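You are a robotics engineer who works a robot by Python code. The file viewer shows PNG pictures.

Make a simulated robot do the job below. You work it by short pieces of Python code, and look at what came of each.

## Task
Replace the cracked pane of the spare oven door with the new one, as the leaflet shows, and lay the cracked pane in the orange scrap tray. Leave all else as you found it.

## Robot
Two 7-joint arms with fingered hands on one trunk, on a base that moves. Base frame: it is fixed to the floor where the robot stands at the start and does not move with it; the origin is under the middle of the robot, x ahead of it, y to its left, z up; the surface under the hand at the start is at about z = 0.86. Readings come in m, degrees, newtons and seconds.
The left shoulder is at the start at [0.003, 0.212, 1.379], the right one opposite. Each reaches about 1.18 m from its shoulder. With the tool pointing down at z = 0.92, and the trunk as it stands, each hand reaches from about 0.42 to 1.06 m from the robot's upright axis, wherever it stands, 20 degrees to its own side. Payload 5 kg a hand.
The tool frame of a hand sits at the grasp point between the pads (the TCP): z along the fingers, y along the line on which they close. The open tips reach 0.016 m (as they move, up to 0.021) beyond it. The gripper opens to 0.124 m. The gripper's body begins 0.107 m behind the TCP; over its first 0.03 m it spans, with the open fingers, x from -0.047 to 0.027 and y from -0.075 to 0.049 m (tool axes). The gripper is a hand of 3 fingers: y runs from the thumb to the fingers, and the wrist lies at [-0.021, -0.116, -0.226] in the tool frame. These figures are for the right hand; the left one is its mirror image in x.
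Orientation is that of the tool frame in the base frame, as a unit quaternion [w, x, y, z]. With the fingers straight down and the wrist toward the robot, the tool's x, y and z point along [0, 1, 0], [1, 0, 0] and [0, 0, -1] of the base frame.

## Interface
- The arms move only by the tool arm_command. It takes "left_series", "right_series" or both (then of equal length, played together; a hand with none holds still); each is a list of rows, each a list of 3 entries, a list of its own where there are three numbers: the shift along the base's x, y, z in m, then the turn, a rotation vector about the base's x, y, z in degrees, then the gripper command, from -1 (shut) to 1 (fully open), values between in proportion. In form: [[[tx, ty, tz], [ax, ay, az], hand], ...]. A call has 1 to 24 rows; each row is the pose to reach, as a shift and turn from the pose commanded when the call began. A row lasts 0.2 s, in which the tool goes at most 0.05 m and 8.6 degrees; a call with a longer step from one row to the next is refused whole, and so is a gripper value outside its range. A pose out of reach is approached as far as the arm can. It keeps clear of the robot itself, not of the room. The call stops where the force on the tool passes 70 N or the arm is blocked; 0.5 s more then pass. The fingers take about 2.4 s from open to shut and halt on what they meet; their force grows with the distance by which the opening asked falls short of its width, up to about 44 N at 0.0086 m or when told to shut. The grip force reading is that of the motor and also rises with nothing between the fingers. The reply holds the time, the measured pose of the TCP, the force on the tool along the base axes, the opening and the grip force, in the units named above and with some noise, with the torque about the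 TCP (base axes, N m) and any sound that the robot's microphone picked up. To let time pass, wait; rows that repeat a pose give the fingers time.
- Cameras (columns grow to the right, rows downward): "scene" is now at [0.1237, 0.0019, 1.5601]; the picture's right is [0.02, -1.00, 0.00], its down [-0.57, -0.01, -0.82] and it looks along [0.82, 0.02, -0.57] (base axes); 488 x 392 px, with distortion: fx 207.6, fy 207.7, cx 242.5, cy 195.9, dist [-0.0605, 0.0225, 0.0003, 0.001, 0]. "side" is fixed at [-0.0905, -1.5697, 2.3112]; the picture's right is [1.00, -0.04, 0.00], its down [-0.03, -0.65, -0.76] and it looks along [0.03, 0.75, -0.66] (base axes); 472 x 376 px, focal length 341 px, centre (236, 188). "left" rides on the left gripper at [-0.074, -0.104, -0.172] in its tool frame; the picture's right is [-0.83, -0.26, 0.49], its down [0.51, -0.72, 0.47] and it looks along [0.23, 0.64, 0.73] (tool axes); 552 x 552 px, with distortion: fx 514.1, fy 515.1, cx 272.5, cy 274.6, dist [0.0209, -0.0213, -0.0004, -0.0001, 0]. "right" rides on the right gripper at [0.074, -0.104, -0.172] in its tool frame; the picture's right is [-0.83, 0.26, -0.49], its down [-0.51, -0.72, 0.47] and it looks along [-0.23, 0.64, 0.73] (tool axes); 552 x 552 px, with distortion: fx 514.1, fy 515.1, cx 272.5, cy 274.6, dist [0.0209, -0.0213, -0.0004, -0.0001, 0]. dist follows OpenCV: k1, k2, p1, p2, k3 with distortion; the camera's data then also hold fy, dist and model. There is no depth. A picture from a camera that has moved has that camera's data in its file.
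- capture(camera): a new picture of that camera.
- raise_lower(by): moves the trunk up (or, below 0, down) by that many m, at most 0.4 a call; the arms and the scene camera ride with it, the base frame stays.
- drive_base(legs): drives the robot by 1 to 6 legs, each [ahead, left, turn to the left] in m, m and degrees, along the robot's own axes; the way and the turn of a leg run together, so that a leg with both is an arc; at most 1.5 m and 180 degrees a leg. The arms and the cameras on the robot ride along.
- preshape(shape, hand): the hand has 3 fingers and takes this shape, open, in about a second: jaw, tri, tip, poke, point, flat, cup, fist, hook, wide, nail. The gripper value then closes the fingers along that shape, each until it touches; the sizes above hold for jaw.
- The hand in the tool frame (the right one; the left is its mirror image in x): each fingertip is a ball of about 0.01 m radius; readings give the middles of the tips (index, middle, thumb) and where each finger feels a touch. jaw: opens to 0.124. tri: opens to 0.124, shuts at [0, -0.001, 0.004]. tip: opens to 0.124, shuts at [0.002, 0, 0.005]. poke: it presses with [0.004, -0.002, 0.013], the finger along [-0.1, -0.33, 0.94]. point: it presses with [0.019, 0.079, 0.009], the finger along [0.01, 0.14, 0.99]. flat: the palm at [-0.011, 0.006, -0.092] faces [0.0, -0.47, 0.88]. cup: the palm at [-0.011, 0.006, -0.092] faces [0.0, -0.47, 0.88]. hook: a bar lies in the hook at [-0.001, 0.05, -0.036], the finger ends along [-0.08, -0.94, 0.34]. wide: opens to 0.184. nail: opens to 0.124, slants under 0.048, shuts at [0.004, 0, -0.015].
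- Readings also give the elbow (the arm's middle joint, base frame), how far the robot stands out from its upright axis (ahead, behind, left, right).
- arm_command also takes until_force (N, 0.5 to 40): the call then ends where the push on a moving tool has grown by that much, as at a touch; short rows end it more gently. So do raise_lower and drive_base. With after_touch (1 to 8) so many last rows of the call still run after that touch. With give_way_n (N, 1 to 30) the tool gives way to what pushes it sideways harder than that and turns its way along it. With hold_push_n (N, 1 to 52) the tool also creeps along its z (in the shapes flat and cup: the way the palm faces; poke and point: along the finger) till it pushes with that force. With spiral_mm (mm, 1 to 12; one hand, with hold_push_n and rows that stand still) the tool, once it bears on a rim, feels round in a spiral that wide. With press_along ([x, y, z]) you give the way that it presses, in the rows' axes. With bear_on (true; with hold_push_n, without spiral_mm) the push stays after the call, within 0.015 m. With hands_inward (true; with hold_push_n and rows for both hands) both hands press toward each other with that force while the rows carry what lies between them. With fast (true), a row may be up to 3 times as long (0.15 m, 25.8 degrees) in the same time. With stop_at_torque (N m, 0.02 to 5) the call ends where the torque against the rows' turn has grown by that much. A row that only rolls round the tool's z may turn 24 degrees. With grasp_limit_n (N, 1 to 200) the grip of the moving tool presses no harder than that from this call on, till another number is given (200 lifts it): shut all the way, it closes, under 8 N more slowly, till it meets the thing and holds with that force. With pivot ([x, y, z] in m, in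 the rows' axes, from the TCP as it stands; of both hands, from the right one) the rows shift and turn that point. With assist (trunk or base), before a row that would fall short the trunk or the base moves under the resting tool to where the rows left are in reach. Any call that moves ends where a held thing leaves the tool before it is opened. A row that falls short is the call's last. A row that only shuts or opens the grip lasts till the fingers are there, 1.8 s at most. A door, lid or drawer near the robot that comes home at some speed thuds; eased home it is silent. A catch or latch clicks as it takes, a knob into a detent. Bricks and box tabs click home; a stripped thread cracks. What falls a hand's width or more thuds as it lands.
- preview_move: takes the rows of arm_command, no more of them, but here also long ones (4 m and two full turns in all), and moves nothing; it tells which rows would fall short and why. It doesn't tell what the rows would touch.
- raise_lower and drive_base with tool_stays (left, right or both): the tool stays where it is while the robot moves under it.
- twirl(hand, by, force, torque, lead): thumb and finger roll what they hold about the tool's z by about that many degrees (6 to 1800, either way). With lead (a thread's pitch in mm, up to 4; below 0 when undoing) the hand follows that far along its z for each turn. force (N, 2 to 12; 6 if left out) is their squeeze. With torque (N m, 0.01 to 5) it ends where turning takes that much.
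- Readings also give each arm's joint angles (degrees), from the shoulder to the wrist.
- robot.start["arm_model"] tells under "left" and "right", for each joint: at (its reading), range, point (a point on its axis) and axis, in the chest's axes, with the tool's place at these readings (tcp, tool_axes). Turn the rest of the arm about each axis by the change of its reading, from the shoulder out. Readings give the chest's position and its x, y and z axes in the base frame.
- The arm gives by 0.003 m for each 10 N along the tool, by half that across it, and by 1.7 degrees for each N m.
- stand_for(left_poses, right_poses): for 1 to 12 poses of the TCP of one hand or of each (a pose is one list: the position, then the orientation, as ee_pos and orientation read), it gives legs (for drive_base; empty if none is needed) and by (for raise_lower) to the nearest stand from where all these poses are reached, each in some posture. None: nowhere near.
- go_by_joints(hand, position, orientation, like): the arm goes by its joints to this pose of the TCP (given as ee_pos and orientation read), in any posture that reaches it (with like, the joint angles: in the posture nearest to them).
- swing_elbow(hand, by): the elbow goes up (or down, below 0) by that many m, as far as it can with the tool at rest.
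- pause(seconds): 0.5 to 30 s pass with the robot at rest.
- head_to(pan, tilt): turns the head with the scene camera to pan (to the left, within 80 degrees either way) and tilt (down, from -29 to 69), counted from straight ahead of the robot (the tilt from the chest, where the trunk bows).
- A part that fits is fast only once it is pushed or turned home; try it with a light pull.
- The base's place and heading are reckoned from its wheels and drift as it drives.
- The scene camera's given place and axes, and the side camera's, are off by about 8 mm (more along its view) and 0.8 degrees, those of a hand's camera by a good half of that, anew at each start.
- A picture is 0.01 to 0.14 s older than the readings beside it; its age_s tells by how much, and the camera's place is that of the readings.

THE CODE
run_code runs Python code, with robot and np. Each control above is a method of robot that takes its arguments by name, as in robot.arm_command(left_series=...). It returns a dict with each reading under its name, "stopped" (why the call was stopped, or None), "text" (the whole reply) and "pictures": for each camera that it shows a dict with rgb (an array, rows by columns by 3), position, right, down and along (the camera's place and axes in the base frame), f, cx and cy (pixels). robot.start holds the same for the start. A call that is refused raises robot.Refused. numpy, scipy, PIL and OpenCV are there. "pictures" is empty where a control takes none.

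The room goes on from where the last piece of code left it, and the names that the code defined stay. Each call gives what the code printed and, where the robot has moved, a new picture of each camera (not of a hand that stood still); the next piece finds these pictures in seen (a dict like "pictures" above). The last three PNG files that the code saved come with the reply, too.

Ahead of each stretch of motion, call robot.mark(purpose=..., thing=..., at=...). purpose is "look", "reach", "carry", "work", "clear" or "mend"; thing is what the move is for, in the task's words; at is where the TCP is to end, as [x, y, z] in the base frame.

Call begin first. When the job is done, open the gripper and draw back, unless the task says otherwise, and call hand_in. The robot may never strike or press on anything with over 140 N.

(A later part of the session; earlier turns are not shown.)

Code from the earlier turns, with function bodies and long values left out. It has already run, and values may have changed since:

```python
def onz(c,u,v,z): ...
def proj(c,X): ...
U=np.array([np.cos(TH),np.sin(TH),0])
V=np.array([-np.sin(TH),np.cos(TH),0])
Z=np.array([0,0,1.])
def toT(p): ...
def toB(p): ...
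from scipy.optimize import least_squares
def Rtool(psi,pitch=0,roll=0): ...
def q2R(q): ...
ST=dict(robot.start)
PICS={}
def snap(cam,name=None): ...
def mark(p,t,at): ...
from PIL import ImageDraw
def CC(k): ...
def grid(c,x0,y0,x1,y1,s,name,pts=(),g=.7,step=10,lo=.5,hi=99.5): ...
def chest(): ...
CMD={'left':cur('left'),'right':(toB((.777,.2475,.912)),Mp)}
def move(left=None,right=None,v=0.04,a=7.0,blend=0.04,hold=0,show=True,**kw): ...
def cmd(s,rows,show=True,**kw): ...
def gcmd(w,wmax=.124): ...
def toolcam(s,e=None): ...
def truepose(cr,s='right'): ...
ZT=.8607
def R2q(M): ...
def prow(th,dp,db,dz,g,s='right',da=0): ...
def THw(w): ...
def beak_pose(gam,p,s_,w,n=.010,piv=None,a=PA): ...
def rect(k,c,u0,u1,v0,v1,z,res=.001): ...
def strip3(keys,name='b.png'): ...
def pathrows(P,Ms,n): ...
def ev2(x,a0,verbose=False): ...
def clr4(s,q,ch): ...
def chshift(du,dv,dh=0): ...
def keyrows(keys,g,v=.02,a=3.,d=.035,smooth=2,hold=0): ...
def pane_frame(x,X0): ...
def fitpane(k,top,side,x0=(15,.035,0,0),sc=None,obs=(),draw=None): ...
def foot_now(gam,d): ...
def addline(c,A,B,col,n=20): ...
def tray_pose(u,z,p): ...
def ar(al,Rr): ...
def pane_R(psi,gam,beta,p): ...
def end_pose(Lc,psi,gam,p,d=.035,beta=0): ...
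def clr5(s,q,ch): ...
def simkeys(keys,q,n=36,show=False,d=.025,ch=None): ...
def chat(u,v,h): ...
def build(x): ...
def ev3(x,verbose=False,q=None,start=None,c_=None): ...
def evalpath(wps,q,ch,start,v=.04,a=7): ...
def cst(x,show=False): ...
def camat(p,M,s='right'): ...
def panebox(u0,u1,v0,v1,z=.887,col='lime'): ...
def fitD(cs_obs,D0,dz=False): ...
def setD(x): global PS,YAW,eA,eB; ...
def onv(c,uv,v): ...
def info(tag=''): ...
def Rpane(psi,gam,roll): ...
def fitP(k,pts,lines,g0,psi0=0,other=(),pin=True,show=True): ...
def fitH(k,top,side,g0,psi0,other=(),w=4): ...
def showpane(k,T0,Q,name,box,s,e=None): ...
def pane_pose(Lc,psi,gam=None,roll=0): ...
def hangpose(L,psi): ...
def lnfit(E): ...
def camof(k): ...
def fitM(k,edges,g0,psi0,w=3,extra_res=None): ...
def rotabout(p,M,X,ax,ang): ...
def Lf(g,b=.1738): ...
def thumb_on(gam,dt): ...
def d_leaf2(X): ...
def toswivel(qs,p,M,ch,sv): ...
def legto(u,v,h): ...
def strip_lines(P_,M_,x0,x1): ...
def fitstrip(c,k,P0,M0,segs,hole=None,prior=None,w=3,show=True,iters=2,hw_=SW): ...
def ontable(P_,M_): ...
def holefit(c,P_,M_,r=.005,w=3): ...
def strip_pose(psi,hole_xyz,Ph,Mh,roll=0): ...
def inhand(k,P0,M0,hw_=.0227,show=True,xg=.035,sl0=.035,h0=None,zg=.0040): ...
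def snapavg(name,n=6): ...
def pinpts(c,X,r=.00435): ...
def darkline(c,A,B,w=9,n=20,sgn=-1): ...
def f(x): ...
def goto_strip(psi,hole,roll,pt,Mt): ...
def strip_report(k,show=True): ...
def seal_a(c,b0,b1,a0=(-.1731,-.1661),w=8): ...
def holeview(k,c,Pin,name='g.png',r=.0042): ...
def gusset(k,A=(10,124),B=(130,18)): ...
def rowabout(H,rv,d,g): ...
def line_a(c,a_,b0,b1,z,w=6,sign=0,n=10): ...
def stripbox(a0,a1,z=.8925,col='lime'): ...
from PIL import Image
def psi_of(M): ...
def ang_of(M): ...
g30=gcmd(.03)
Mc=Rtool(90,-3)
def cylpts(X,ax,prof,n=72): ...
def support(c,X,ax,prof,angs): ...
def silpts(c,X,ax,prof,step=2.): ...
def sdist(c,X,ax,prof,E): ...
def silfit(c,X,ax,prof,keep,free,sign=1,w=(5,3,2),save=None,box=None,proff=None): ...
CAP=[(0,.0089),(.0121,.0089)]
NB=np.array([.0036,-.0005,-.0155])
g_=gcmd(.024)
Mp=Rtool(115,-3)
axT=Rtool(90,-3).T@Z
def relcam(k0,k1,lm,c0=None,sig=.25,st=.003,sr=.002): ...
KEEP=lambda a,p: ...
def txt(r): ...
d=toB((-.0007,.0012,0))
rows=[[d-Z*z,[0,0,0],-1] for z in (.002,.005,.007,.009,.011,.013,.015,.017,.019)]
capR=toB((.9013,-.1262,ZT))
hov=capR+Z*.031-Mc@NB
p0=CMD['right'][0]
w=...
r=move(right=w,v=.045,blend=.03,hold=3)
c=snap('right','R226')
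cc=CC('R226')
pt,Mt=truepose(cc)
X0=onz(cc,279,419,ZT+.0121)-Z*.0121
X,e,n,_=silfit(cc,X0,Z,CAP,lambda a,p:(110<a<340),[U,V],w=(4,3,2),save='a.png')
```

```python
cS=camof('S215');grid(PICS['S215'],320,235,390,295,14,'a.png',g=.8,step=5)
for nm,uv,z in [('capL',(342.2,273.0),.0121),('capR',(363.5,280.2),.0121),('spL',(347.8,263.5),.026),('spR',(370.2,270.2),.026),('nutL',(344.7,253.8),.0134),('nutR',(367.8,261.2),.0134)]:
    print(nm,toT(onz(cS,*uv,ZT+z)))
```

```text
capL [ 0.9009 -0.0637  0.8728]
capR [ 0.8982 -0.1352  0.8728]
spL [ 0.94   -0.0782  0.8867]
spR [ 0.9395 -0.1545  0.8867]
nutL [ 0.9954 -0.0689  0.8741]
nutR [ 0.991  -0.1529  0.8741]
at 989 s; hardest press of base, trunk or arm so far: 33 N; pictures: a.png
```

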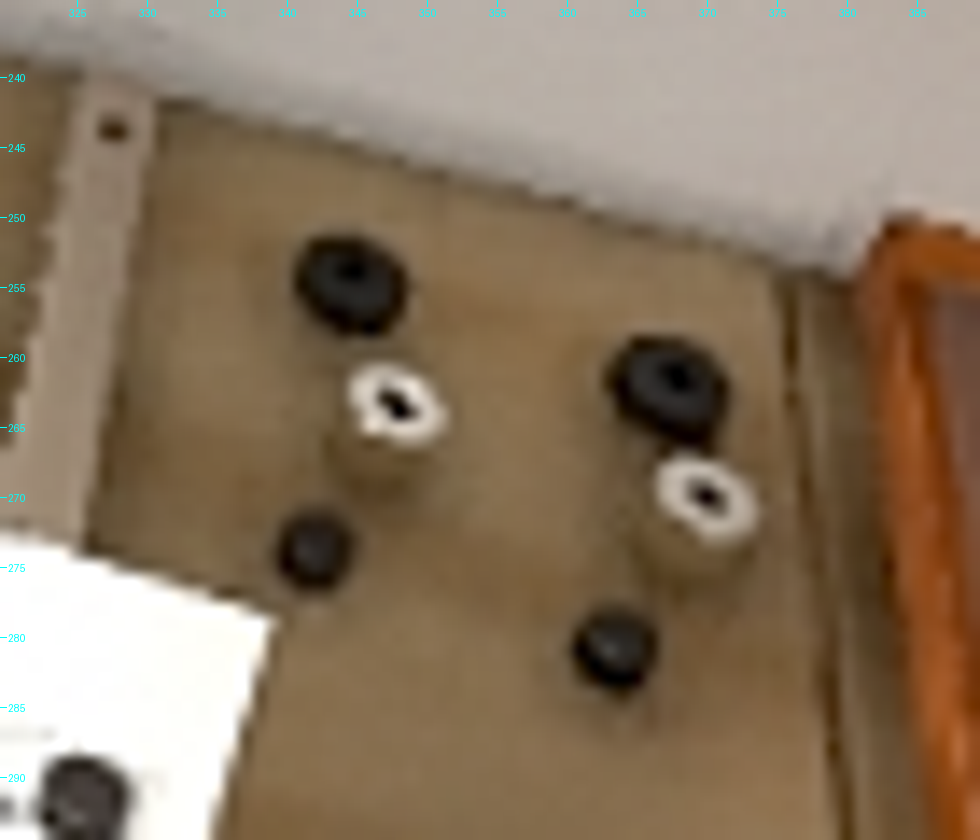

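```python
tgt=X+toB((.0003,.0005,0))-Mc@NB;tgt[2]=.8565
mark('reach','right push-on cap',tgt)
r=move(right=[(np.r_[tgt[:2],.872],Mc,g30),(tgt,Mc,g30)],v=.012,blend=.004,hold=1)
c=snap('right','R227');cc=CC('R227')
X2,e,n,_=silfit(cc,X,Z,CAP,lambda a,p:(a>120 or a<25),[U,V],save='a.png');pt,Mt=truepose(cc);off=X2-(pt+Mt@NB);off[2]=0;print(toT(X2),e,toT(pt),'off',toT(off))
if np.linalg.norm(off)<.004 and e<.5:
    d=off*.7
    r=cmd('right',[[d,[0,0,0],g_],[d,[0,0,0],g_],[d,[0,0,0],-1],[d,[0,0,0],-1]],hold_push_n=3,grasp_limit_n=25)
    c=snap('right','R228');cc=CC('R228');info()
    X2,e,n,_=silfit(cc,X,Z,CAP,KEEP,[U,V],save='a.png');pt,Mt=truepose(cc);CT=Mt.T@(X2-pt);print(toT(X2),e,toT(pt),'in tool',CT)
```

```text
t 990.3 stopped: None {}
  right T [ 0.9006 -0.1368  0.8556] F [ 0.6 -0.7  3.4] w 0.0293 gf 0.1 q [74.1, 72.3, -99.3, 92.4, 127.5, -38.6, -77.1] elb [ 0.633 -0.509  1.303]
  extra {'right_touch': [None, None, [0.003, -0.0271, -0.0066]], 'hardest press of base, trunk or arm so far': '33 N'}
[ 0.8985 -0.137   0.8607] 0.3877807474040509 [ 0.9011 -0.1363  0.8552] off [0.001  0.0006 0.    ]
t 992.2 stopped: None {}
  right T [ 0.901  -0.134   0.8543] F [-0.6  0.3  6.1] w 0.0118 gf 24.6 q [73.9, 72.1, -99.1, 92.3, 127.6, -38.5, -77.3] elb [ 0.633 -0.506  1.301]
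  extra {'left_mean force': [0.17, 0.12, -0.08], 'right_mean force': [-0.11, -0.15, 3.83], 'right_touch': [[0.0012, 0.0063, -0.0084], None, [0.0021, -0.0113, -0.0105]], 'hardest press of base, trunk or arm so far': '33 N'}
 F [-0.6  0.3  6.1] tq [0.   0.   0.04] w 0.0118 gf 24.6
  tips [[4.8, 13.5, -15.0], [-12.3, -4.1, -70.2], [2.7, -17.0, -17.1]] touch rel [[-3.6, -7.2, 6.6], None, [-0.6, 5.7, 6.6]] torque [0.   0.   0.04]
[ 0.8987 -0.1371  0.8607] 0.30868739375864607 [ 0.8998 -0.1352  0.8546] in tool [ 0.0011 -0.0015 -0.0062]
at 992 s; hardest press of base, trunk or arm so far: 33 N; pictures: scene, right, side, a.png
```

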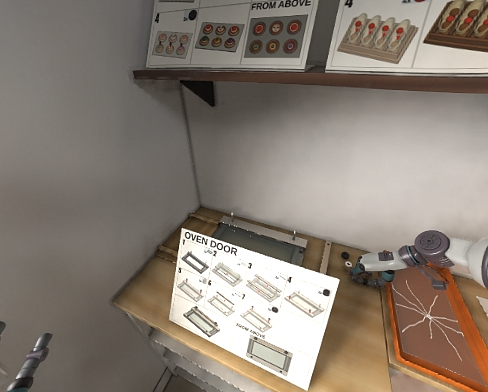

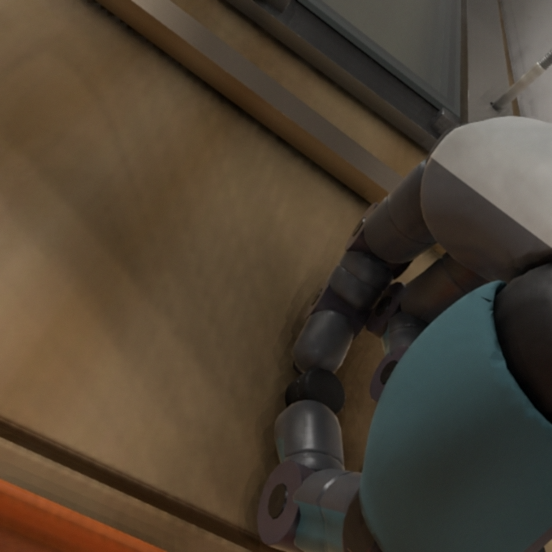

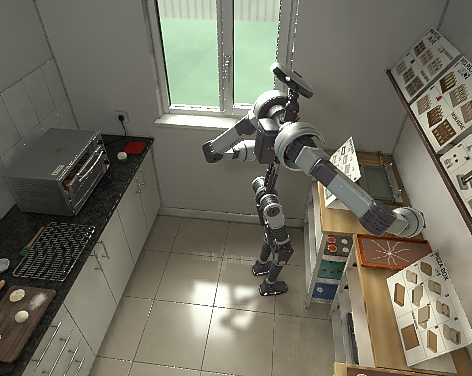

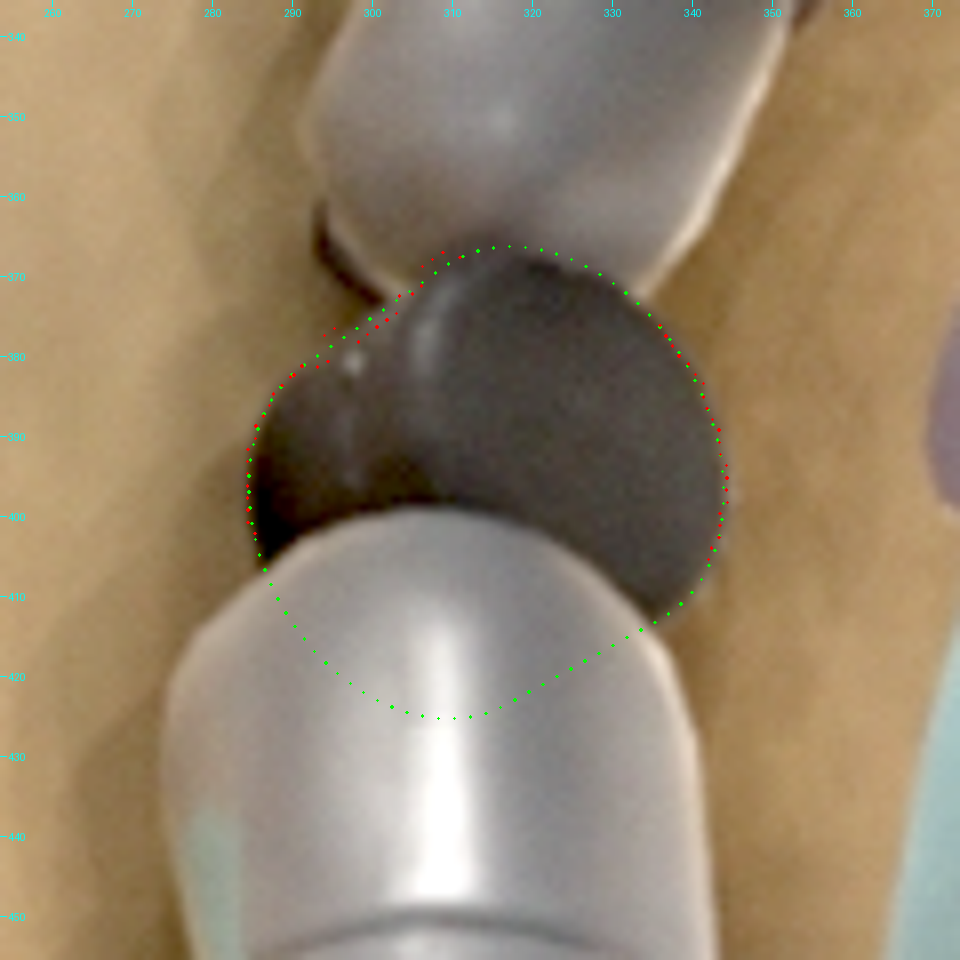

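```python
pinR=toB((.7778,.1390,.9));p0=CMD['right'][0];hov=pinR+Z*.010-Mp@CT+Mp@np.array([-.008,-.003,0])
w=[(p0+Z*.035,CMD['right'][1],-1),(toB((.85,-.02,.94)),Rtool(102,-3),-1),(hov+Z*.02+(U-V)*.01,Mp,-1),(hov,Mp,-1)]
print(evalpath(w,np.array(ST['right_joint angles']),chest(),CMD['right']))
mark('carry','right push-on cap',pinR-Z*.007-Mp@CT)
r=move(right=w,v=.035,blend=.025,hold=4,grasp_limit_n=18)
c=snap('right','R229');cc=CC('R229');info();pt,Mt=truepose(cc);print('cmd',toT(CMD['right'][0]),'true',toT(pt),ang_of(Mt))
grid(c,220,340,360,470,7,'a.png',[(*proj(cc,pinR)[0],'red')],g=.6)
```

```text
(10, {'table': (0.045, 'palm')}, 38, [82, 51, -102, 103, 111, -41, -59], 99)
t 995.6 stopped: None {}
  right T [0.7859 0.1392 0.9021] F [-1.  -0.2  0. ] w 0.0111 gf 17.8 q [81.1, 50.6, -101.6, 102.4, 110.4, -41.8, -58.5] elb [ 0.737 -0.359  1.286]
  extra {'left_mean force': [0.11, 0.09, 0.07], 'right_mean force': [-0.28, 0.33, 0.08], 'right_touch': [[0.002, 0.0074, -0.0106], None, [0.0029, -0.0105, -0.0111]], 'hardest press of base, trunk or arm so far': '33 N'}
 F [-1.  -0.2  0. ] tq [-0.01 -0.    0.02] w 0.0111 gf 17.8
  tips [[6.0, 13.6, -14.8], [-12.2, -2.1, -71.5], [4.3, -17.7, -17.4]] touch rel [[-4.0, -6.2, 4.2], None, [-1.4, 7.2, 6.3]] torque [-0.01 -0.    0.02]
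cmd [0.7865 0.1418 0.9037] true [0.7855 0.1398 0.9008] (np.float64(115.0), array([-3. ,  0.1,  0. ]))
at 996 s; hardest press of base, trunk or arm so far: 33 N; pictures: scene, right, side, a.png
```

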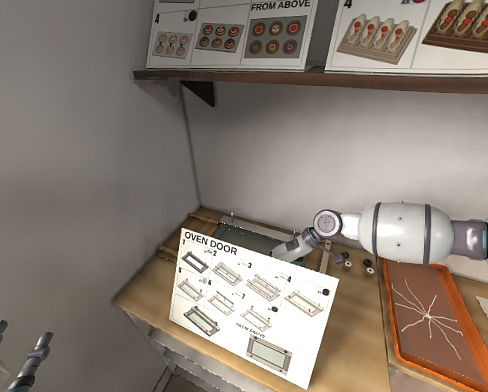

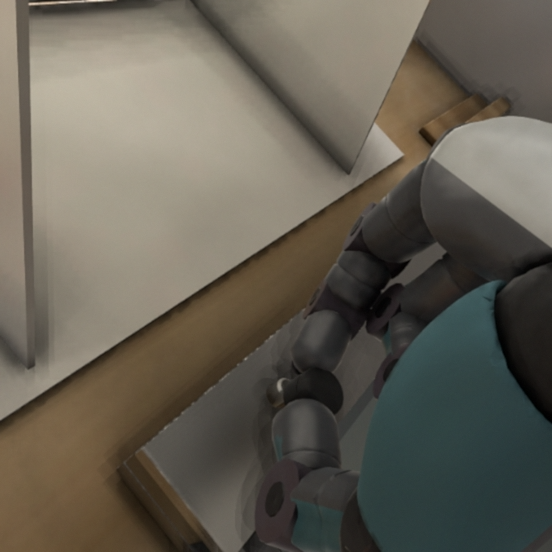

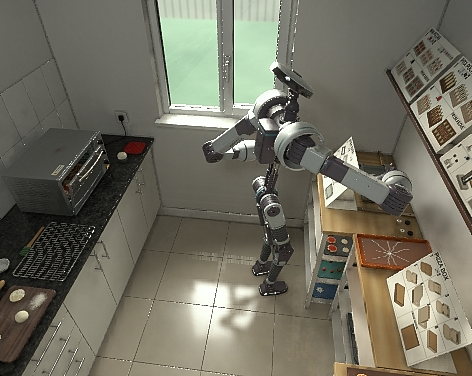

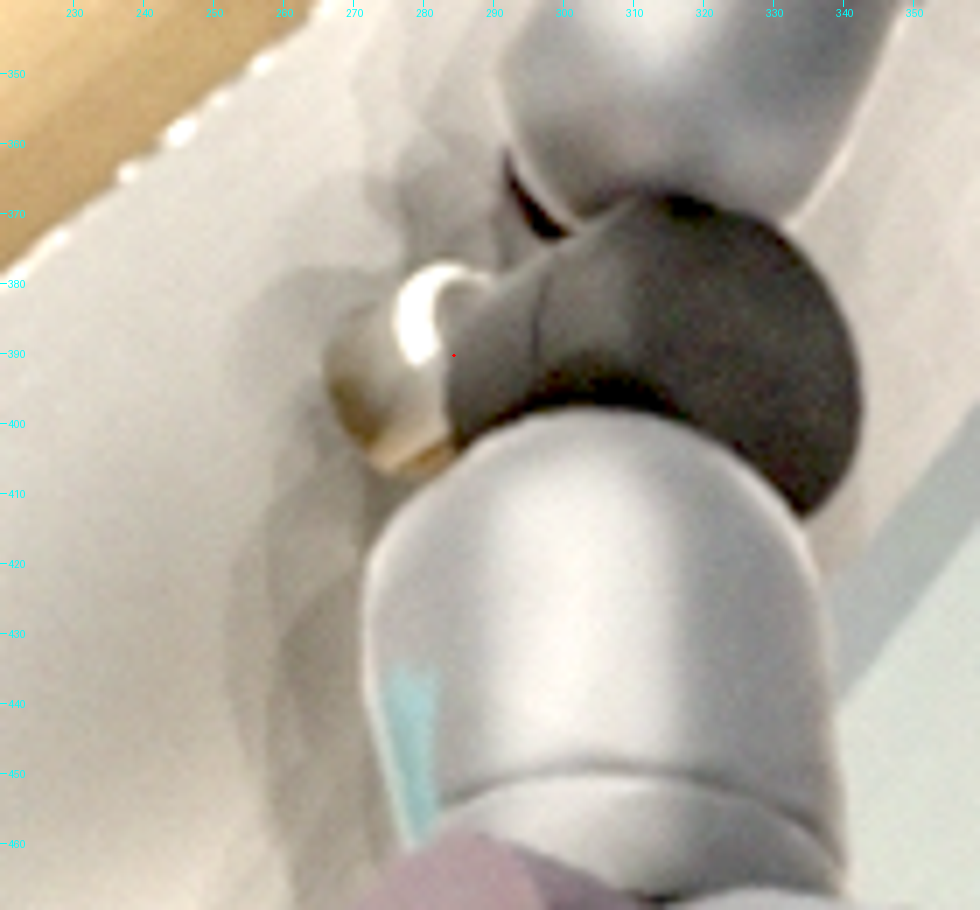

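```python
tc=toolcam('right');tc['rgb']=c['rgb']
Xc,e,n,_=silfit(tc,CT,axT,CAP,lambda a,p:(170<a<200 or 235<a<242 or a>300 or a<25),[[1,0,0],[0,1,0]],save='a.png');print('cap in tool',Xc,e,n,'cap',toT(pt+Mt@Xc))
Xp,e,n,_=silfit(cc,onz(cc,277,395,.8925),Z,[(0,.0042),(.0001,.0042)],lambda a,p:(150<a<225),[U,V],w=(3,2,2));print(toT(Xp),e,n)
print('top',toT(onz(cc,287,388.5,.8997)))
Q,N=silpts(cc,Xp,Z,[(0,.0042),(.0062,.0042),(.0072,.0033)],1.5)
grid(c,250,360,310,420,15,'b.png',[(*q,'lime') for q in Q]+[(*q,'red') for q in proj(cc,cylpts(Xp,Z,[(.0072,.0033)],30))],g=.6)
```

```text
cap in tool [ 0.0016 -0.0017 -0.0062] 0.23502726108523575 39 cap [0.7849 0.1372 0.9069]
[0.777  0.14   0.8925] 0.24645774692811528 9
top [0.7781 0.1408 0.8997]
at 996 s; hardest press of base, trunk or arm so far: 33 N; pictures: a.png, b.png
```

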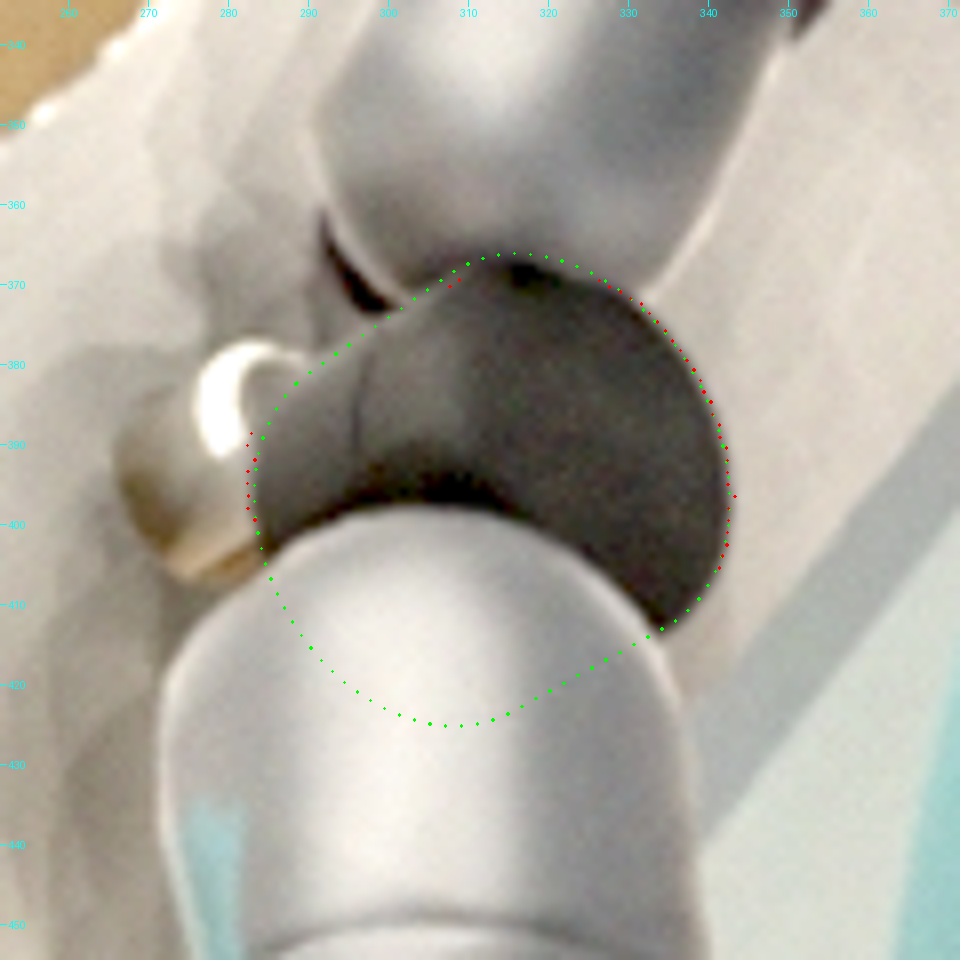

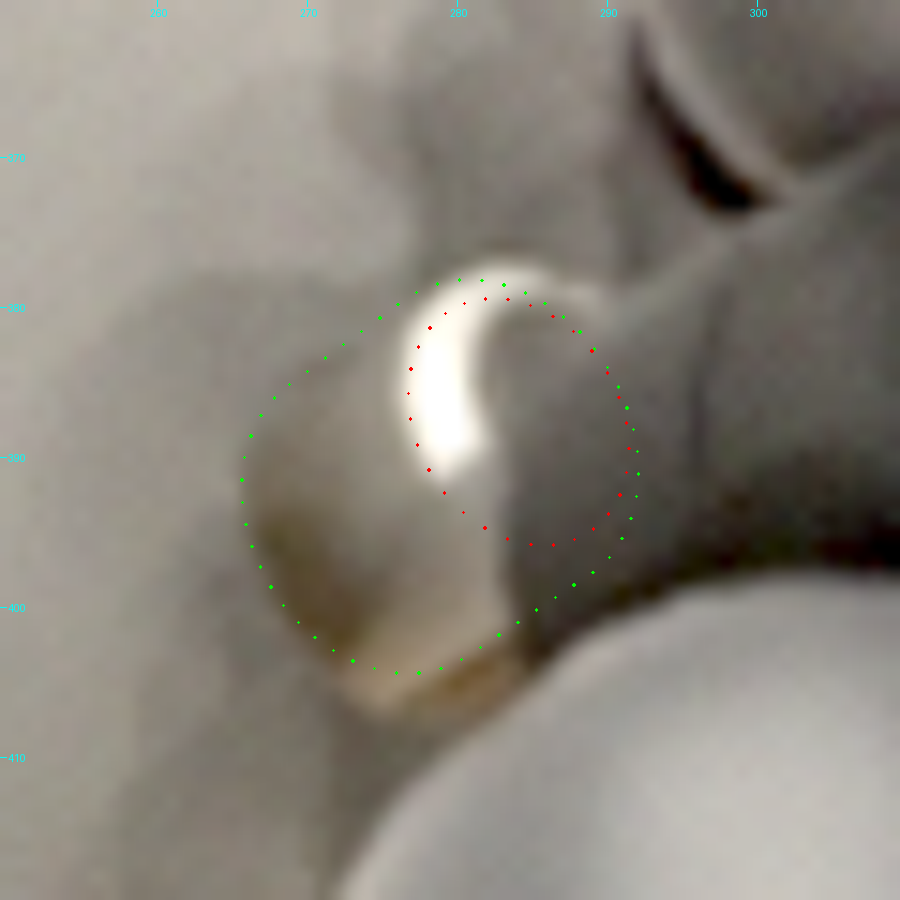

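```python
E=np.array([(265.4,392),(267.5,399.5),(271.5,404.8),(277,407.6),(281,406.6),(282,377.4),(287,378.2),(267.5,386)])
PINP=[(0,.005),(.0068,.005),(.008,.004)]
s=least_squares(lambda x:sdist(cc,Xp+x[0]*U+x[1]*V,Z,PINP,E),[0,0],x_scale=.001);Xp2=Xp+s.x[0]*U+s.x[1]*V;print(toT(Xp2),s.fun.round(1))
CT=Xc.copy();pinRm=np.r_[Xp2[:2],.9003]
tgt=pinRm+Z*.004-Mp@CT+toB((0,.0003,0))
r=move(right=[(tgt+Z*.002,Mp,-1),(tgt,Mp,-1)],v=.004,blend=.002,hold=3)
c=snap('right','R230');info()
LM2=[(31,364,.8637),(350,170,.8637),(401,155,.8637),(137,452,.8923),(120,468,.868)]
c1=relcam('R229','R230',LM2);pt,Mt=truepose(c1);print('cap',toT(pt+Mt@CT),'pin',toT(pinRm))
```

```text
[0.7778 0.1402 0.8925] [ 0.  -0.4 -0.1  0.2 -0.6 -0.5 -0.3  0.2]
t 997.4 stopped: None {}
  right T [0.778  0.1411 0.8963] F [ 0.3  0.2 -0.2] w 0.0111 gf 17.5 q [80.9, 50.6, -102.0, 103.2, 109.3, -40.9, -57.4] elb [ 0.737 -0.36   1.284]
  extra {'left_mean force': [-0.1, 0.16, -0.2], 'right_mean force': [0.03, -0.01, -0.15], 'right_touch': [[0.0014, 0.0066, -0.0103], None, [0.0031, -0.0096, -0.0108]], 'hardest press of base, trunk or arm so far': '33 N'}
 F [ 0.3  0.2 -0.2] tq [-0.02  0.01  0.03] w 0.0111 gf 17.5
  tips [[6.0, 13.6, -14.8], [-12.2, -2.1, -71.5], [4.3, -17.7, -17.4]] touch rel [[-4.6, -7.0, 4.5], None, [-1.2, 8.1, 6.6]] torque [-0.02  0.01  0.03]
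  relcam q [0.99 1.   0.96 0.92 0.98] dx [ 1.4 -0.8 -0.8] rot [-0.1   0.26  0.16] res 0.7
cap [0.7772 0.1386 0.9037] pin [0.7778 0.1402 0.9003]
at 997 s; hardest press of base, trunk or arm so far: 33 N; pictures: scene, right, side
```

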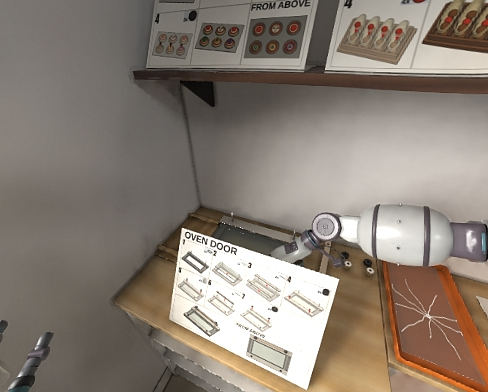

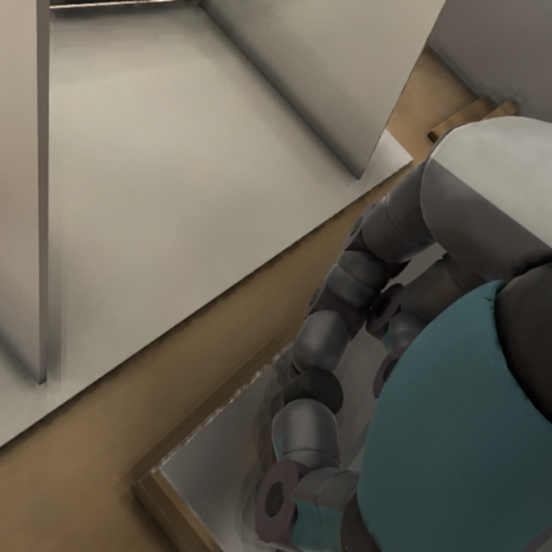

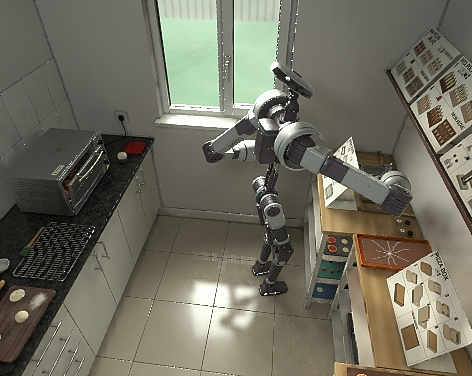

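```python
mark('work','right push-on cap',CMD['right'][0]-Z*.011)
d=toB((.0005,.0012,0))
rows=[[d-Z*z,[0,0,0],-1] for z in (.0005,.002,.0035,.005,.0065,.008,.0095,.011,.0125,.014)]
r=cmd('right',rows,until_force=6);txt(r)
c=snap('right','R231');info()
c1=relcam('R229','R231',LM2);pt,Mt=truepose(c1)
tc=toolcam('right');tc['rgb']=c['rgb']
Xc,e,n,_=silfit(tc,CT,axT,CAP,KEEP,[[1,0,0],[0,1,0]],save='a.png');print('cap in tool',Xc,e,n,'cap',toT(pt+Mt@Xc))
```

```text
t 999.1 stopped: stopped in row 6 (right hand): the force on the tool changed by as much as was asked; the commanded pose now lies on the row's line, as far along as the tool got {}
  right T [0.7788 0.1418 0.8941] F [0.4 1.1 1.6] w 0.0117 gf 18.1 q [81.6, 50.3, -102.9, 103.0, 109.8, -40.4, -57.8] elb [ 0.74  -0.355  1.288]
  extra {'right_touch': [[0.0028, 0.0075, -0.0104], None, [0.0025, -0.0102, -0.0109]], 'hardest press of base, trunk or arm so far': '33 N'}
['clock: 999.1', 'hardest press of base, trunk or arm so far: 33 N', "stopped in row 6 (right hand): the force on the tool changed by as much as was asked; the commanded pose now lies on the row's line, as far along as the tool got"]
 F [0.4 1.1 1.6] tq [-0.01 -0.01  0.  ] w 0.0117 gf 18.1
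  tips [[5.9, 13.8, -14.9], [-12.2, -2.1, -71.5], [4.3, -17.7, -17.4]] touch rel [[-3.1, -6.3, 4.5], None, [-1.8, 7.5, 6.5]] torque [-0.01 -0.01  0.  ]
  relcam q [1.   1.   0.97 0.95 0.99] dx [1.3 0.9 0.3] rot [-0.07  0.27  0.11] res 0.66
cap in tool [ 0.0014 -0.0022 -0.0062] 0.5190743646504927 55 cap [0.7784 0.1398 0.9009]
at 999 s; hardest press of base, trunk or arm so far: 33 N; pictures: scene, side, a.png
```

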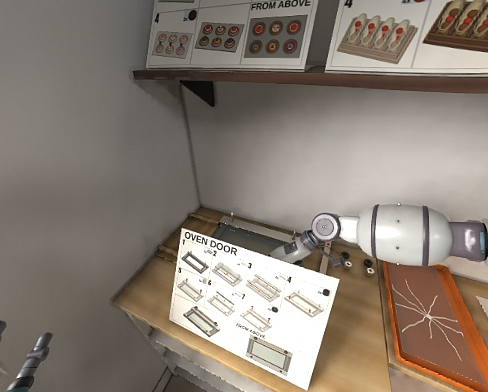

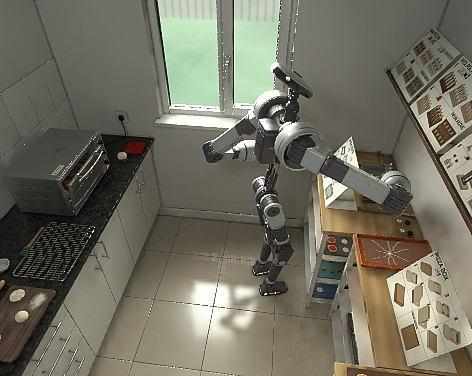

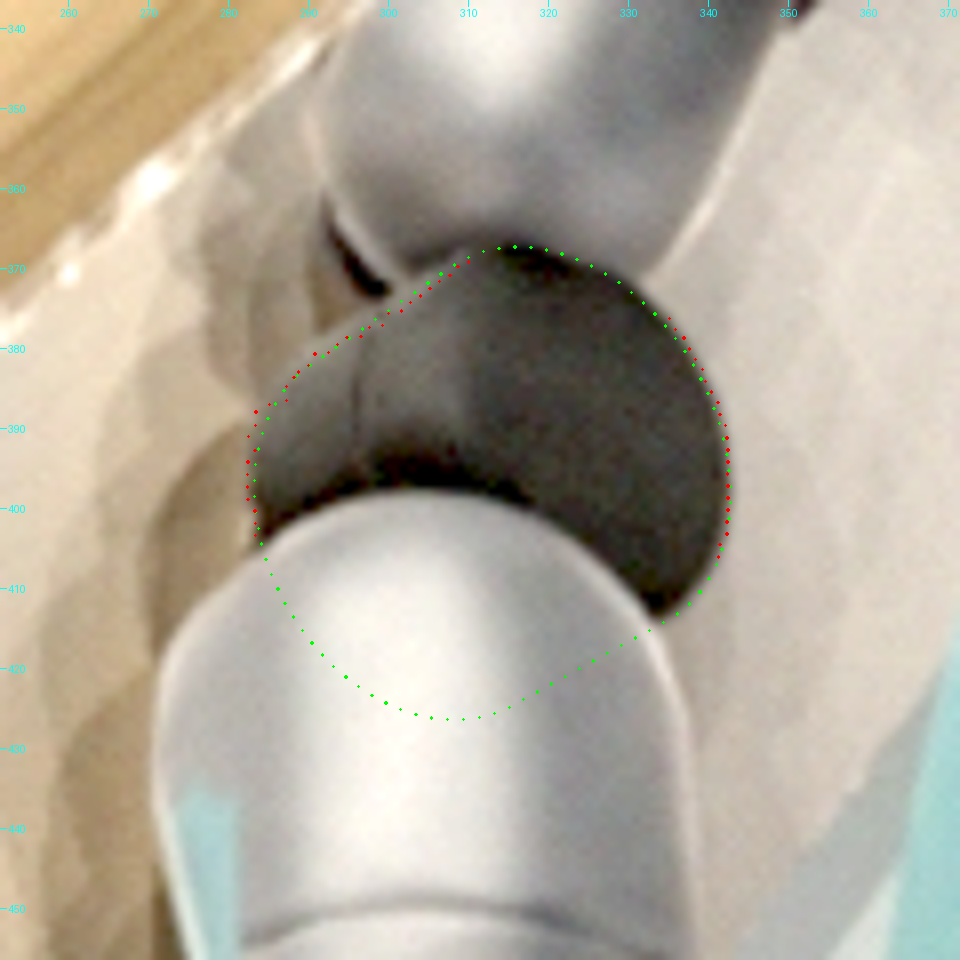

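```python
rows=[[toB((a_*.001,b_*.001,0)),[0,0,0],-1] for a_,b_ in((-.4,.3),(-.8,.6),(-.8,.6),(-.6,.4),(-.6,.4),(-.6,.4))]
r=cmd('right',rows,hold_push_n=6);txt(r)
c=snap('right','R232');info()
c1=relcam('R229','R232',LM2);pt,Mt=truepose(c1)
tc=toolcam('right');tc['rgb']=c['rgb']
Xc,e,n,_=silfit(tc,CT,axT,CAP,KEEP,[[1,0,0],[0,1,0]],save='a.png');print('cap in tool',Xc,e,n,'cap',toT(pt+Mt@Xc))
```

```text
t 1000.6 stopped: None {}
  right T [0.7783 0.1431 0.8868] F [0.1 0.3 5.8] w 0.0113 gf 18.2 q [80.7, 49.9, -102.8, 102.4, 109.6, -40.0, -58.2] elb [ 0.738 -0.356  1.282]
  extra {'left_mean force': [-0.1, -0.05, -0.26], 'right_mean force': [0.48, 0.19, 2.18], 'right_touch': [[0.002, 0.0067, -0.0098], None, [0.0023, -0.0096, -0.0112]], 'hardest press of base, trunk or arm so far': '33 N'}
['clock: 1000.6', 'hardest press of base, trunk or arm so far: 33 N']
 F [0.1 0.3 5.8] tq [ 0.06 -0.05  0.01] w 0.0113 gf 18.2
  tips [[5.9, 13.8, -14.9], [-12.2, -2.1, -71.5], [3.0, -18.5, -17.1]] touch rel [[-3.9, -7.1, 5.1], None, [-0.7, 8.9, 5.9]] torque [ 0.06 -0.05  0.01]
  relcam q [0.99 1.   0.98 0.91 0.94] dx [ 0.2  0.6 -0.3] rot [-0.12  0.22  0.06] res 0.47
cap in tool [ 0.0011 -0.002  -0.0062] 0.6104810927504616 55 cap [0.7776 0.1412 0.8929]
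at 1001 s; hardest press of base, trunk or arm so far: 33 N; pictures: scene, right, side, a.png
```

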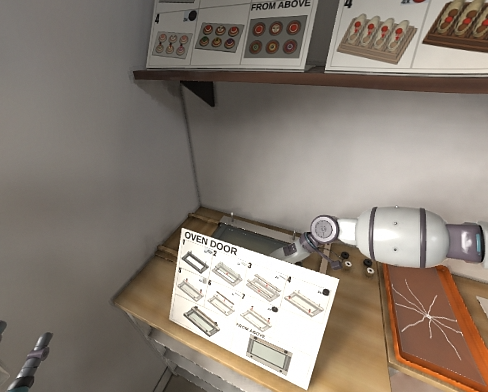

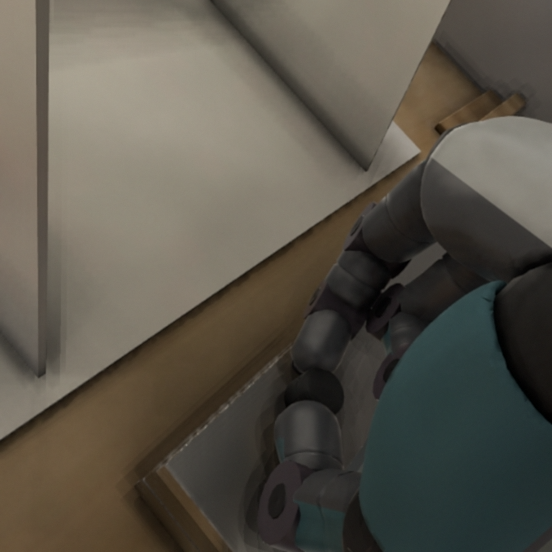

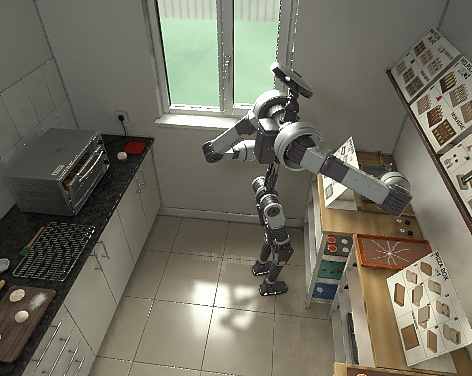

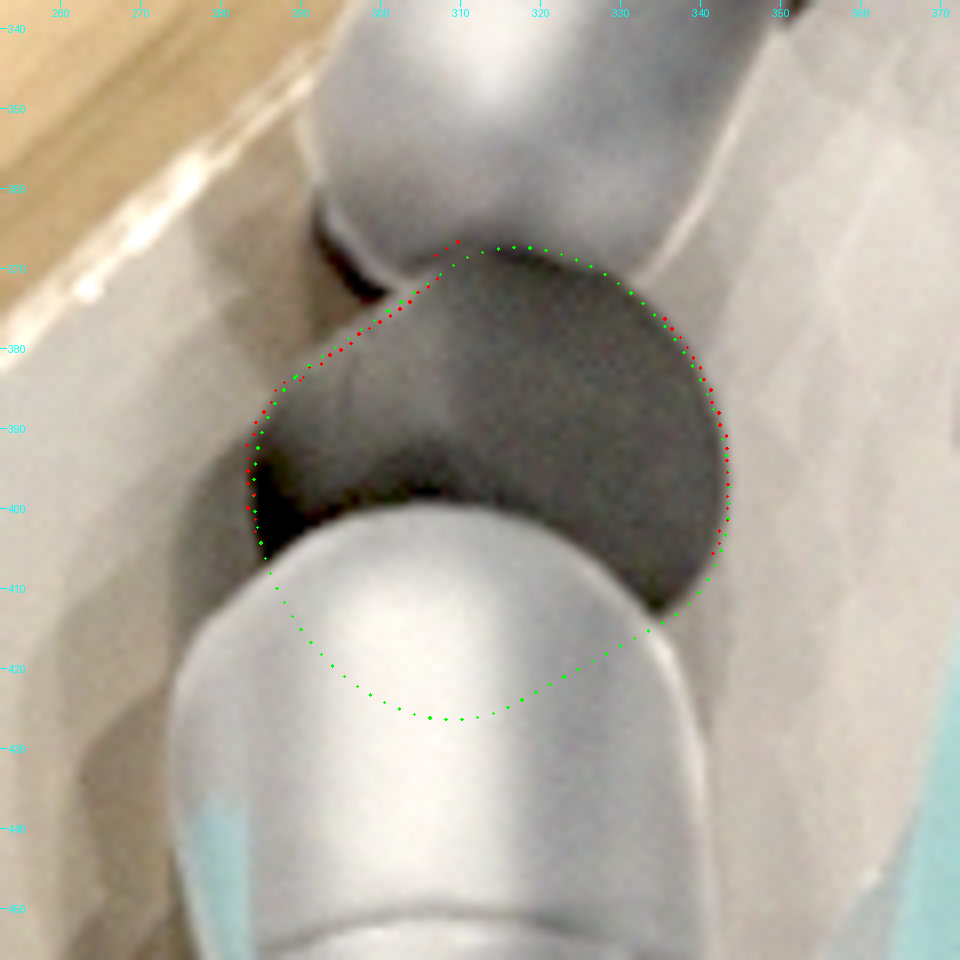

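```python
d=toB((.003,.0007,0));g24=gcmd(.026)
r=cmd('right',[[Z*.001,[0,0,0],g24],[d*.3+Z*.007,[0,0,0],g24],[d*.7+Z*.016,[0,0,0],g24],[d+Z*.022,[0,0,0],gcmd(.02)],[d+Z*.023,[0,0,0],gcmd(.006)],[d+Z*.023,[0,0,0],-1]],grasp_limit_n=15);info()
c=snap('right','R233');c1=relcam('R229','R233',LM2);pt,Mt=truepose(c1);t=np.array(ST['right_fingertips']);mid=pt+Mt@((t[0]+t[2])/2);print('mid',toT(mid))
capRp=toB((.7777,.1406,.905));dd=capRp-V*.001-mid;dd[2]=0;print(toT(dd))
if np.linalg.norm(dd)<.004 and mid[2]>.916:
    rows=[[dd-Z*z,[0,0,0],-1] for z in (.002,.005,.007,.009,.011,.013,.015,.017,.019,.021,.023)]
    r=cmd('right',rows,until_force=18);txt(r);info()
c=snap('right','R234');grid(c,220,320,380,480,6,'a.png',g=.6)
```

```text
t 1002.7 stopped: None {}
  right T [0.7819 0.1458 0.9079] F [ 0.5  0.2 -0.2] w 0.0 gf 13.1 q [82.1, 50.4, -101.8, 103.4, 109.6, -41.6, -56.7] elb [ 0.741 -0.357  1.288]
  extra {'hardest press of base, trunk or arm so far': '33 N'}
 F [ 0.5  0.2 -0.2] tq [-0.02 -0.02  0.  ] w 0.0 gf 13.1
  tips [[6.0, 6.6, -13.6], [-13.2, -3.9, -56.7], [2.8, -10.9, -16.9]] touch rel None torque [-0.02 -0.02  0.  ]
  relcam q [1.   1.   1.   0.96 0.99] dx [ 1.8  0.9 -1. ] rot [-0.02  0.17  0.06] res 0.47
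mid [0.7785 0.1418 0.9228]
[-0.0008 -0.0022  0.    ]
t 1005.0 stopped: stopped in row 9 (right hand): the force on the tool changed by as much as was asked; the commanded pose now lies on the row's line, as far along as the tool got {'heard': 'snap'}
  right T [0.7793 0.143  0.901 ] F [-1.2  1.4  3.9] w 0.0 gf 15.1 q [81.9, 50.5, -102.4, 103.1, 109.9, -40.9, -57.6] elb [ 0.738 -0.36   1.284]
  extra {'heard': 'snap', 'hardest press of base, trunk or arm so far': '33 N'}
['clock: 1005.0', 'heard: snap', 'hardest press of base, trunk or arm so far: 33 N', "stopped in row 9 (right hand): the force on the tool changed by as much as was asked; the commanded pose now lies on the row's line, as far along as the tool got"]
 F [-1.2  1.4  3.9] tq [-0.01  0.01 -0.04] w 0.0 gf 15.1
  tips [[7.2, 5.9, -16.0], [-11.6, -2.9, -70.5], [2.9, -9.1, -16.4]] touch rel None torque [-0.01  0.01 -0.04]
at 1005 s; hardest press of base, trunk or arm so far: 33 N; pictures: scene, right, side, a.png
```

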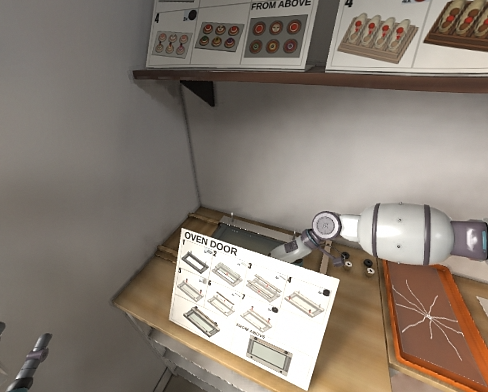

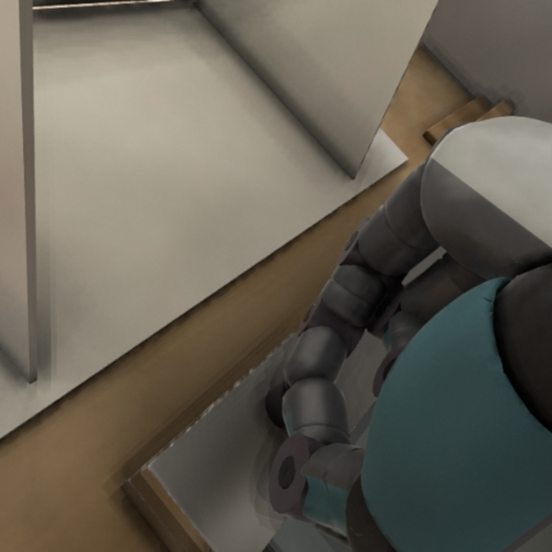

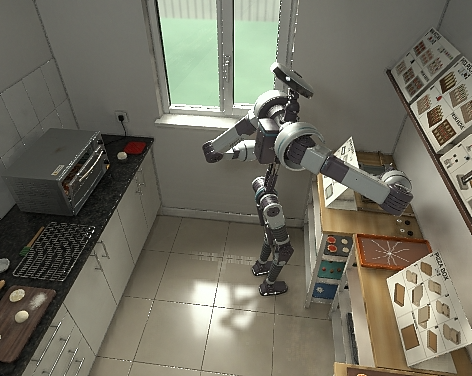

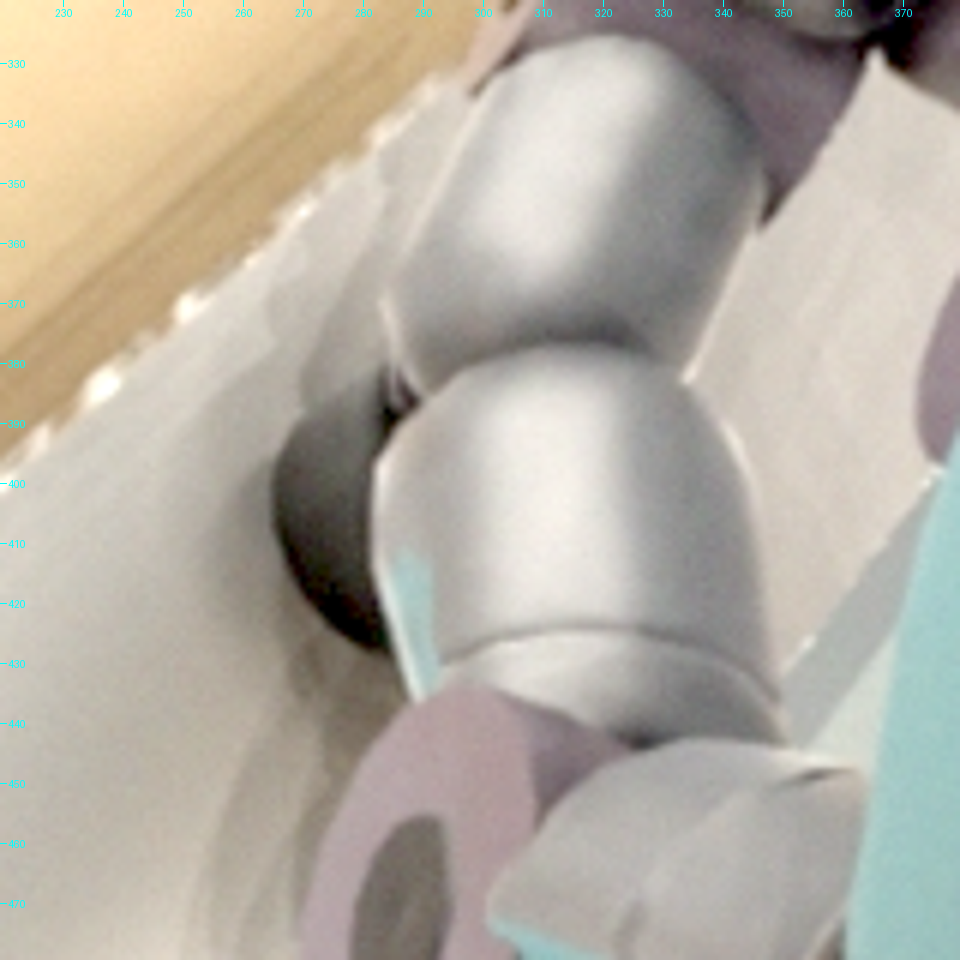

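```python
print([k for k in PICS if k.startswith('Rput') or k.startswith('Rrel')])
ks=[k for k in ['R%d'%i for i in range(20,39)]+['Rput_spR','Rrel_spR','Rput_spL','Rrel_spL','Rput_nutL'] if k in PICS]
ims=[]
for k in ks:
    a=PICS[k]['rgb'][290:510,170:390].astype(float);l,h=np.percentile(a,.5),np.percentile(a,99.5);a=np.clip((a-l)/(h-l),0,1)**.6*255
    im=Image.fromarray(a.astype(np.uint8)).resize((330,330),Image.BICUBIC);ImageDraw.Draw(im).text((3,3),k,fill='yellow');ims.append(im)
    st=PICS[k].get('st')
    if st: print(k,toT(np.array(st['right_ee_pos'])).round(4),ang_of(q2R(st['right_orientation'])),st['right_grip_width'],st['right_gripper_force'],(np.array(st['right_fingertips'])[[0,2]]*1000).round(1).tolist())
W=Image.new('RGB',(330*6,330*4))
for i,im in enumerate(ims[:24]): W.paste(im,(330*(i%6),330*(i//6)))
W.save('a.png')
```

```text
['Rput_nutL', 'Rrel_nutL', 'Rput_handle', 'Rrel_handle', 'Rput_spR', 'Rrel_spR', 'Rput_spL', 'Rrel_spL', 'Rput_capR', 'Rrel_capR', 'Rput_capL', 'Rrel_capL', 'Rput_nutprop', 'Rrel_nutprop', 'Rput_rear', 'Rrel_rear', 'Rput_nutL2', 'Rrel_nutL2', 'Rput_front', 'Rrel_front']
R20 [0.9794 0.3839 0.9465] (np.float64(64.7), array([-0.1,  0. ,  0. ])) 0.0264 0.0 [[9.6, 23.2, 4.7], [-8.9, -26.8, 3.9]]
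R21 [0.9809 0.3829 0.9526] (np.float64(64.7), array([-0.1,  0. ,  0. ])) 0.0244 10.3 [[1.8, 20.7, 4.9], [0.1, -23.1, 3.2]]
R22 [0.9747 0.2427 0.9586] (np.float64(-0.7), array([0.1, 0.1, 0. ])) 0.0387 0.1 [[7.8, 29.1, 4.7], [-0.3, -30.6, 4.6]]
R23 [0.9796 0.2417 0.9311] (np.float64(-0.7), array([0.1, 0.2, 0. ])) 0.0186 20.2 [[8.9, 16.9, 4.4], [-0.9, -20.0, 2.9]]
R24 [0.9806 0.2425 0.961 ] (np.float64(-0.7), array([0.1, 0.2, 0. ])) 0.019 20.1 [[9.4, 15.9, 4.2], [-0.9, -20.0, 2.9]]
R25 [0.9726 0.103  0.936 ] (np.float64(65.2), array([-0.2, -0.3,  0. ])) 0.0381 0.0 [[8.6, 28.7, 5.5], [0.7, -30.7, 4.1]]
R26 [0.9671 0.105  0.9149] (np.float64(65.3), array([-0.2, -0.2, -0. ])) 0.0113 11.9 [[8.2, 6.3, 4.3], [1.5, -14.3, 3.3]]
R27 [0.9686 0.1049 0.9726] (np.float64(65.2), array([-0.2, -0.3,  0. ])) 0.0101 8.2 [[8.1, 3.9, 3.8], [1.5, -14.3, 3.3]]
R28 [0.9816 0.3825 0.9339] (np.float64(64.5), array([-0.,  0.,  0.])) 0.038 0.0 [[1.0, 28.1, 5.1], [-0.2, -30.2, 3.0]]
R29 [0.9796 0.3831 0.9159] (np.float64(64.5), array([-0.,  0.,  0.])) 0.0174 10.2 [[2.3, 18.7, 5.3], [-0.1, -17.5, 3.9]]
R30 [0.9803 0.3814 0.9714] (np.float64(64.5), array([-0.,  0.,  0.])) 0.0173 9.9 [[2.3, 18.7, 5.3], [-0.1, -17.5, 3.9]]
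R31 [0.7712 0.1073 0.923 ] (np.float64(105.0), array([ 0.1,  0. , -0. ])) 0.03 0.0 [[2.3, 23.9, 5.3], [-0.2, -25.6, 3.5]]
R32 [0.7761 0.105  0.9087] (np.float64(105.0), array([ 0.1,  0. , -0. ])) 0.0154 0.0 [[8.9, 19.5, 5.6], [-6.9, -17.3, 3.4]]
R33 [0.7759 0.1059 0.9092] (np.float64(105.0), array([ 0.1,  0. , -0. ])) 0.0122 0.1 [[6.2, 18.8, 5.3], [-5.8, -17.9, 3.3]]
R34 [0.7774 0.1057 0.9103] (np.float64(135.2), array([-0. , -0.3,  0. ])) 0.0122 30.1 [[4.5, 15.9, 4.5], [1.3, -14.0, 3.1]]
R35 [0.7775 0.106  0.9101] (np.float64(135.3), array([0.1, 0. , 0. ])) 0.0256 0.1 [[2.0, 23.6, 4.4], [0.0, -23.5, 2.8]]
R36 [0.7744 0.1032 0.9093] (np.float64(135.3), array([ 0. , -0.1,  0. ])) 0.0113 0.1 [[9.5, 16.3, 5.0], [-7.6, -18.1, 3.6]]
R37 [0.7754 0.1042 0.9108] (np.float64(135.3), array([0.1, 0. , 0. ])) 0.0118 24.3 [[2.8, 15.3, 4.4], [-0.7, -14.5, 2.7]]
R38 [0.7774 0.1014 0.9165] (np.float64(124.4), array([ 0.1, -0.3, -0. ])) 0.0231 0.0 [[0.7, 24.3, 4.9], [-0.4, -24.4, 4.3]]
Rput_spR [ 0.9274 -0.1497  0.8835] (np.float64(65.2), array([-0.2, -0.3,  0. ])) 0.0096 9.3 [[8.1, 3.9, 3.8], [1.5, -14.3, 3.3]]
Rrel_spR [ 0.9277 -0.1488  0.8825] (np.float64(65.2), array([-0.2, -0.3,  0. ])) 0.0398 0.1 [[7.1, 29.1, 5.3], [0.4, -31.1, 3.9]]
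Rput_spL [ 0.939  -0.0765  0.8838] (np.float64(64.6), array([ 0.1, -0. ,  0. ])) 0.0173 10.2 [[2.3, 18.7, 5.3], [0.9, -17.3, 3.6]]
Rrel_spL [ 0.9376 -0.0757  0.8845] (np.float64(64.6), array([ 0.1, -0. ,  0. ])) 0.0391 0.0 [[1.2, 30.0, 5.2], [0.2, -31.5, 3.8]]
Rput_nutL [ 0.9877 -0.0677  0.8773] (np.float64(64.7), array([-0.2,  0.1,  0. ])) 0.0239 9.9 [[2.7, 20.3, 4.5], [0.8, -23.5, 2.8]]
at 1005 s; hardest press of base, trunk or arm so far: 33 N; pictures: a.png
```

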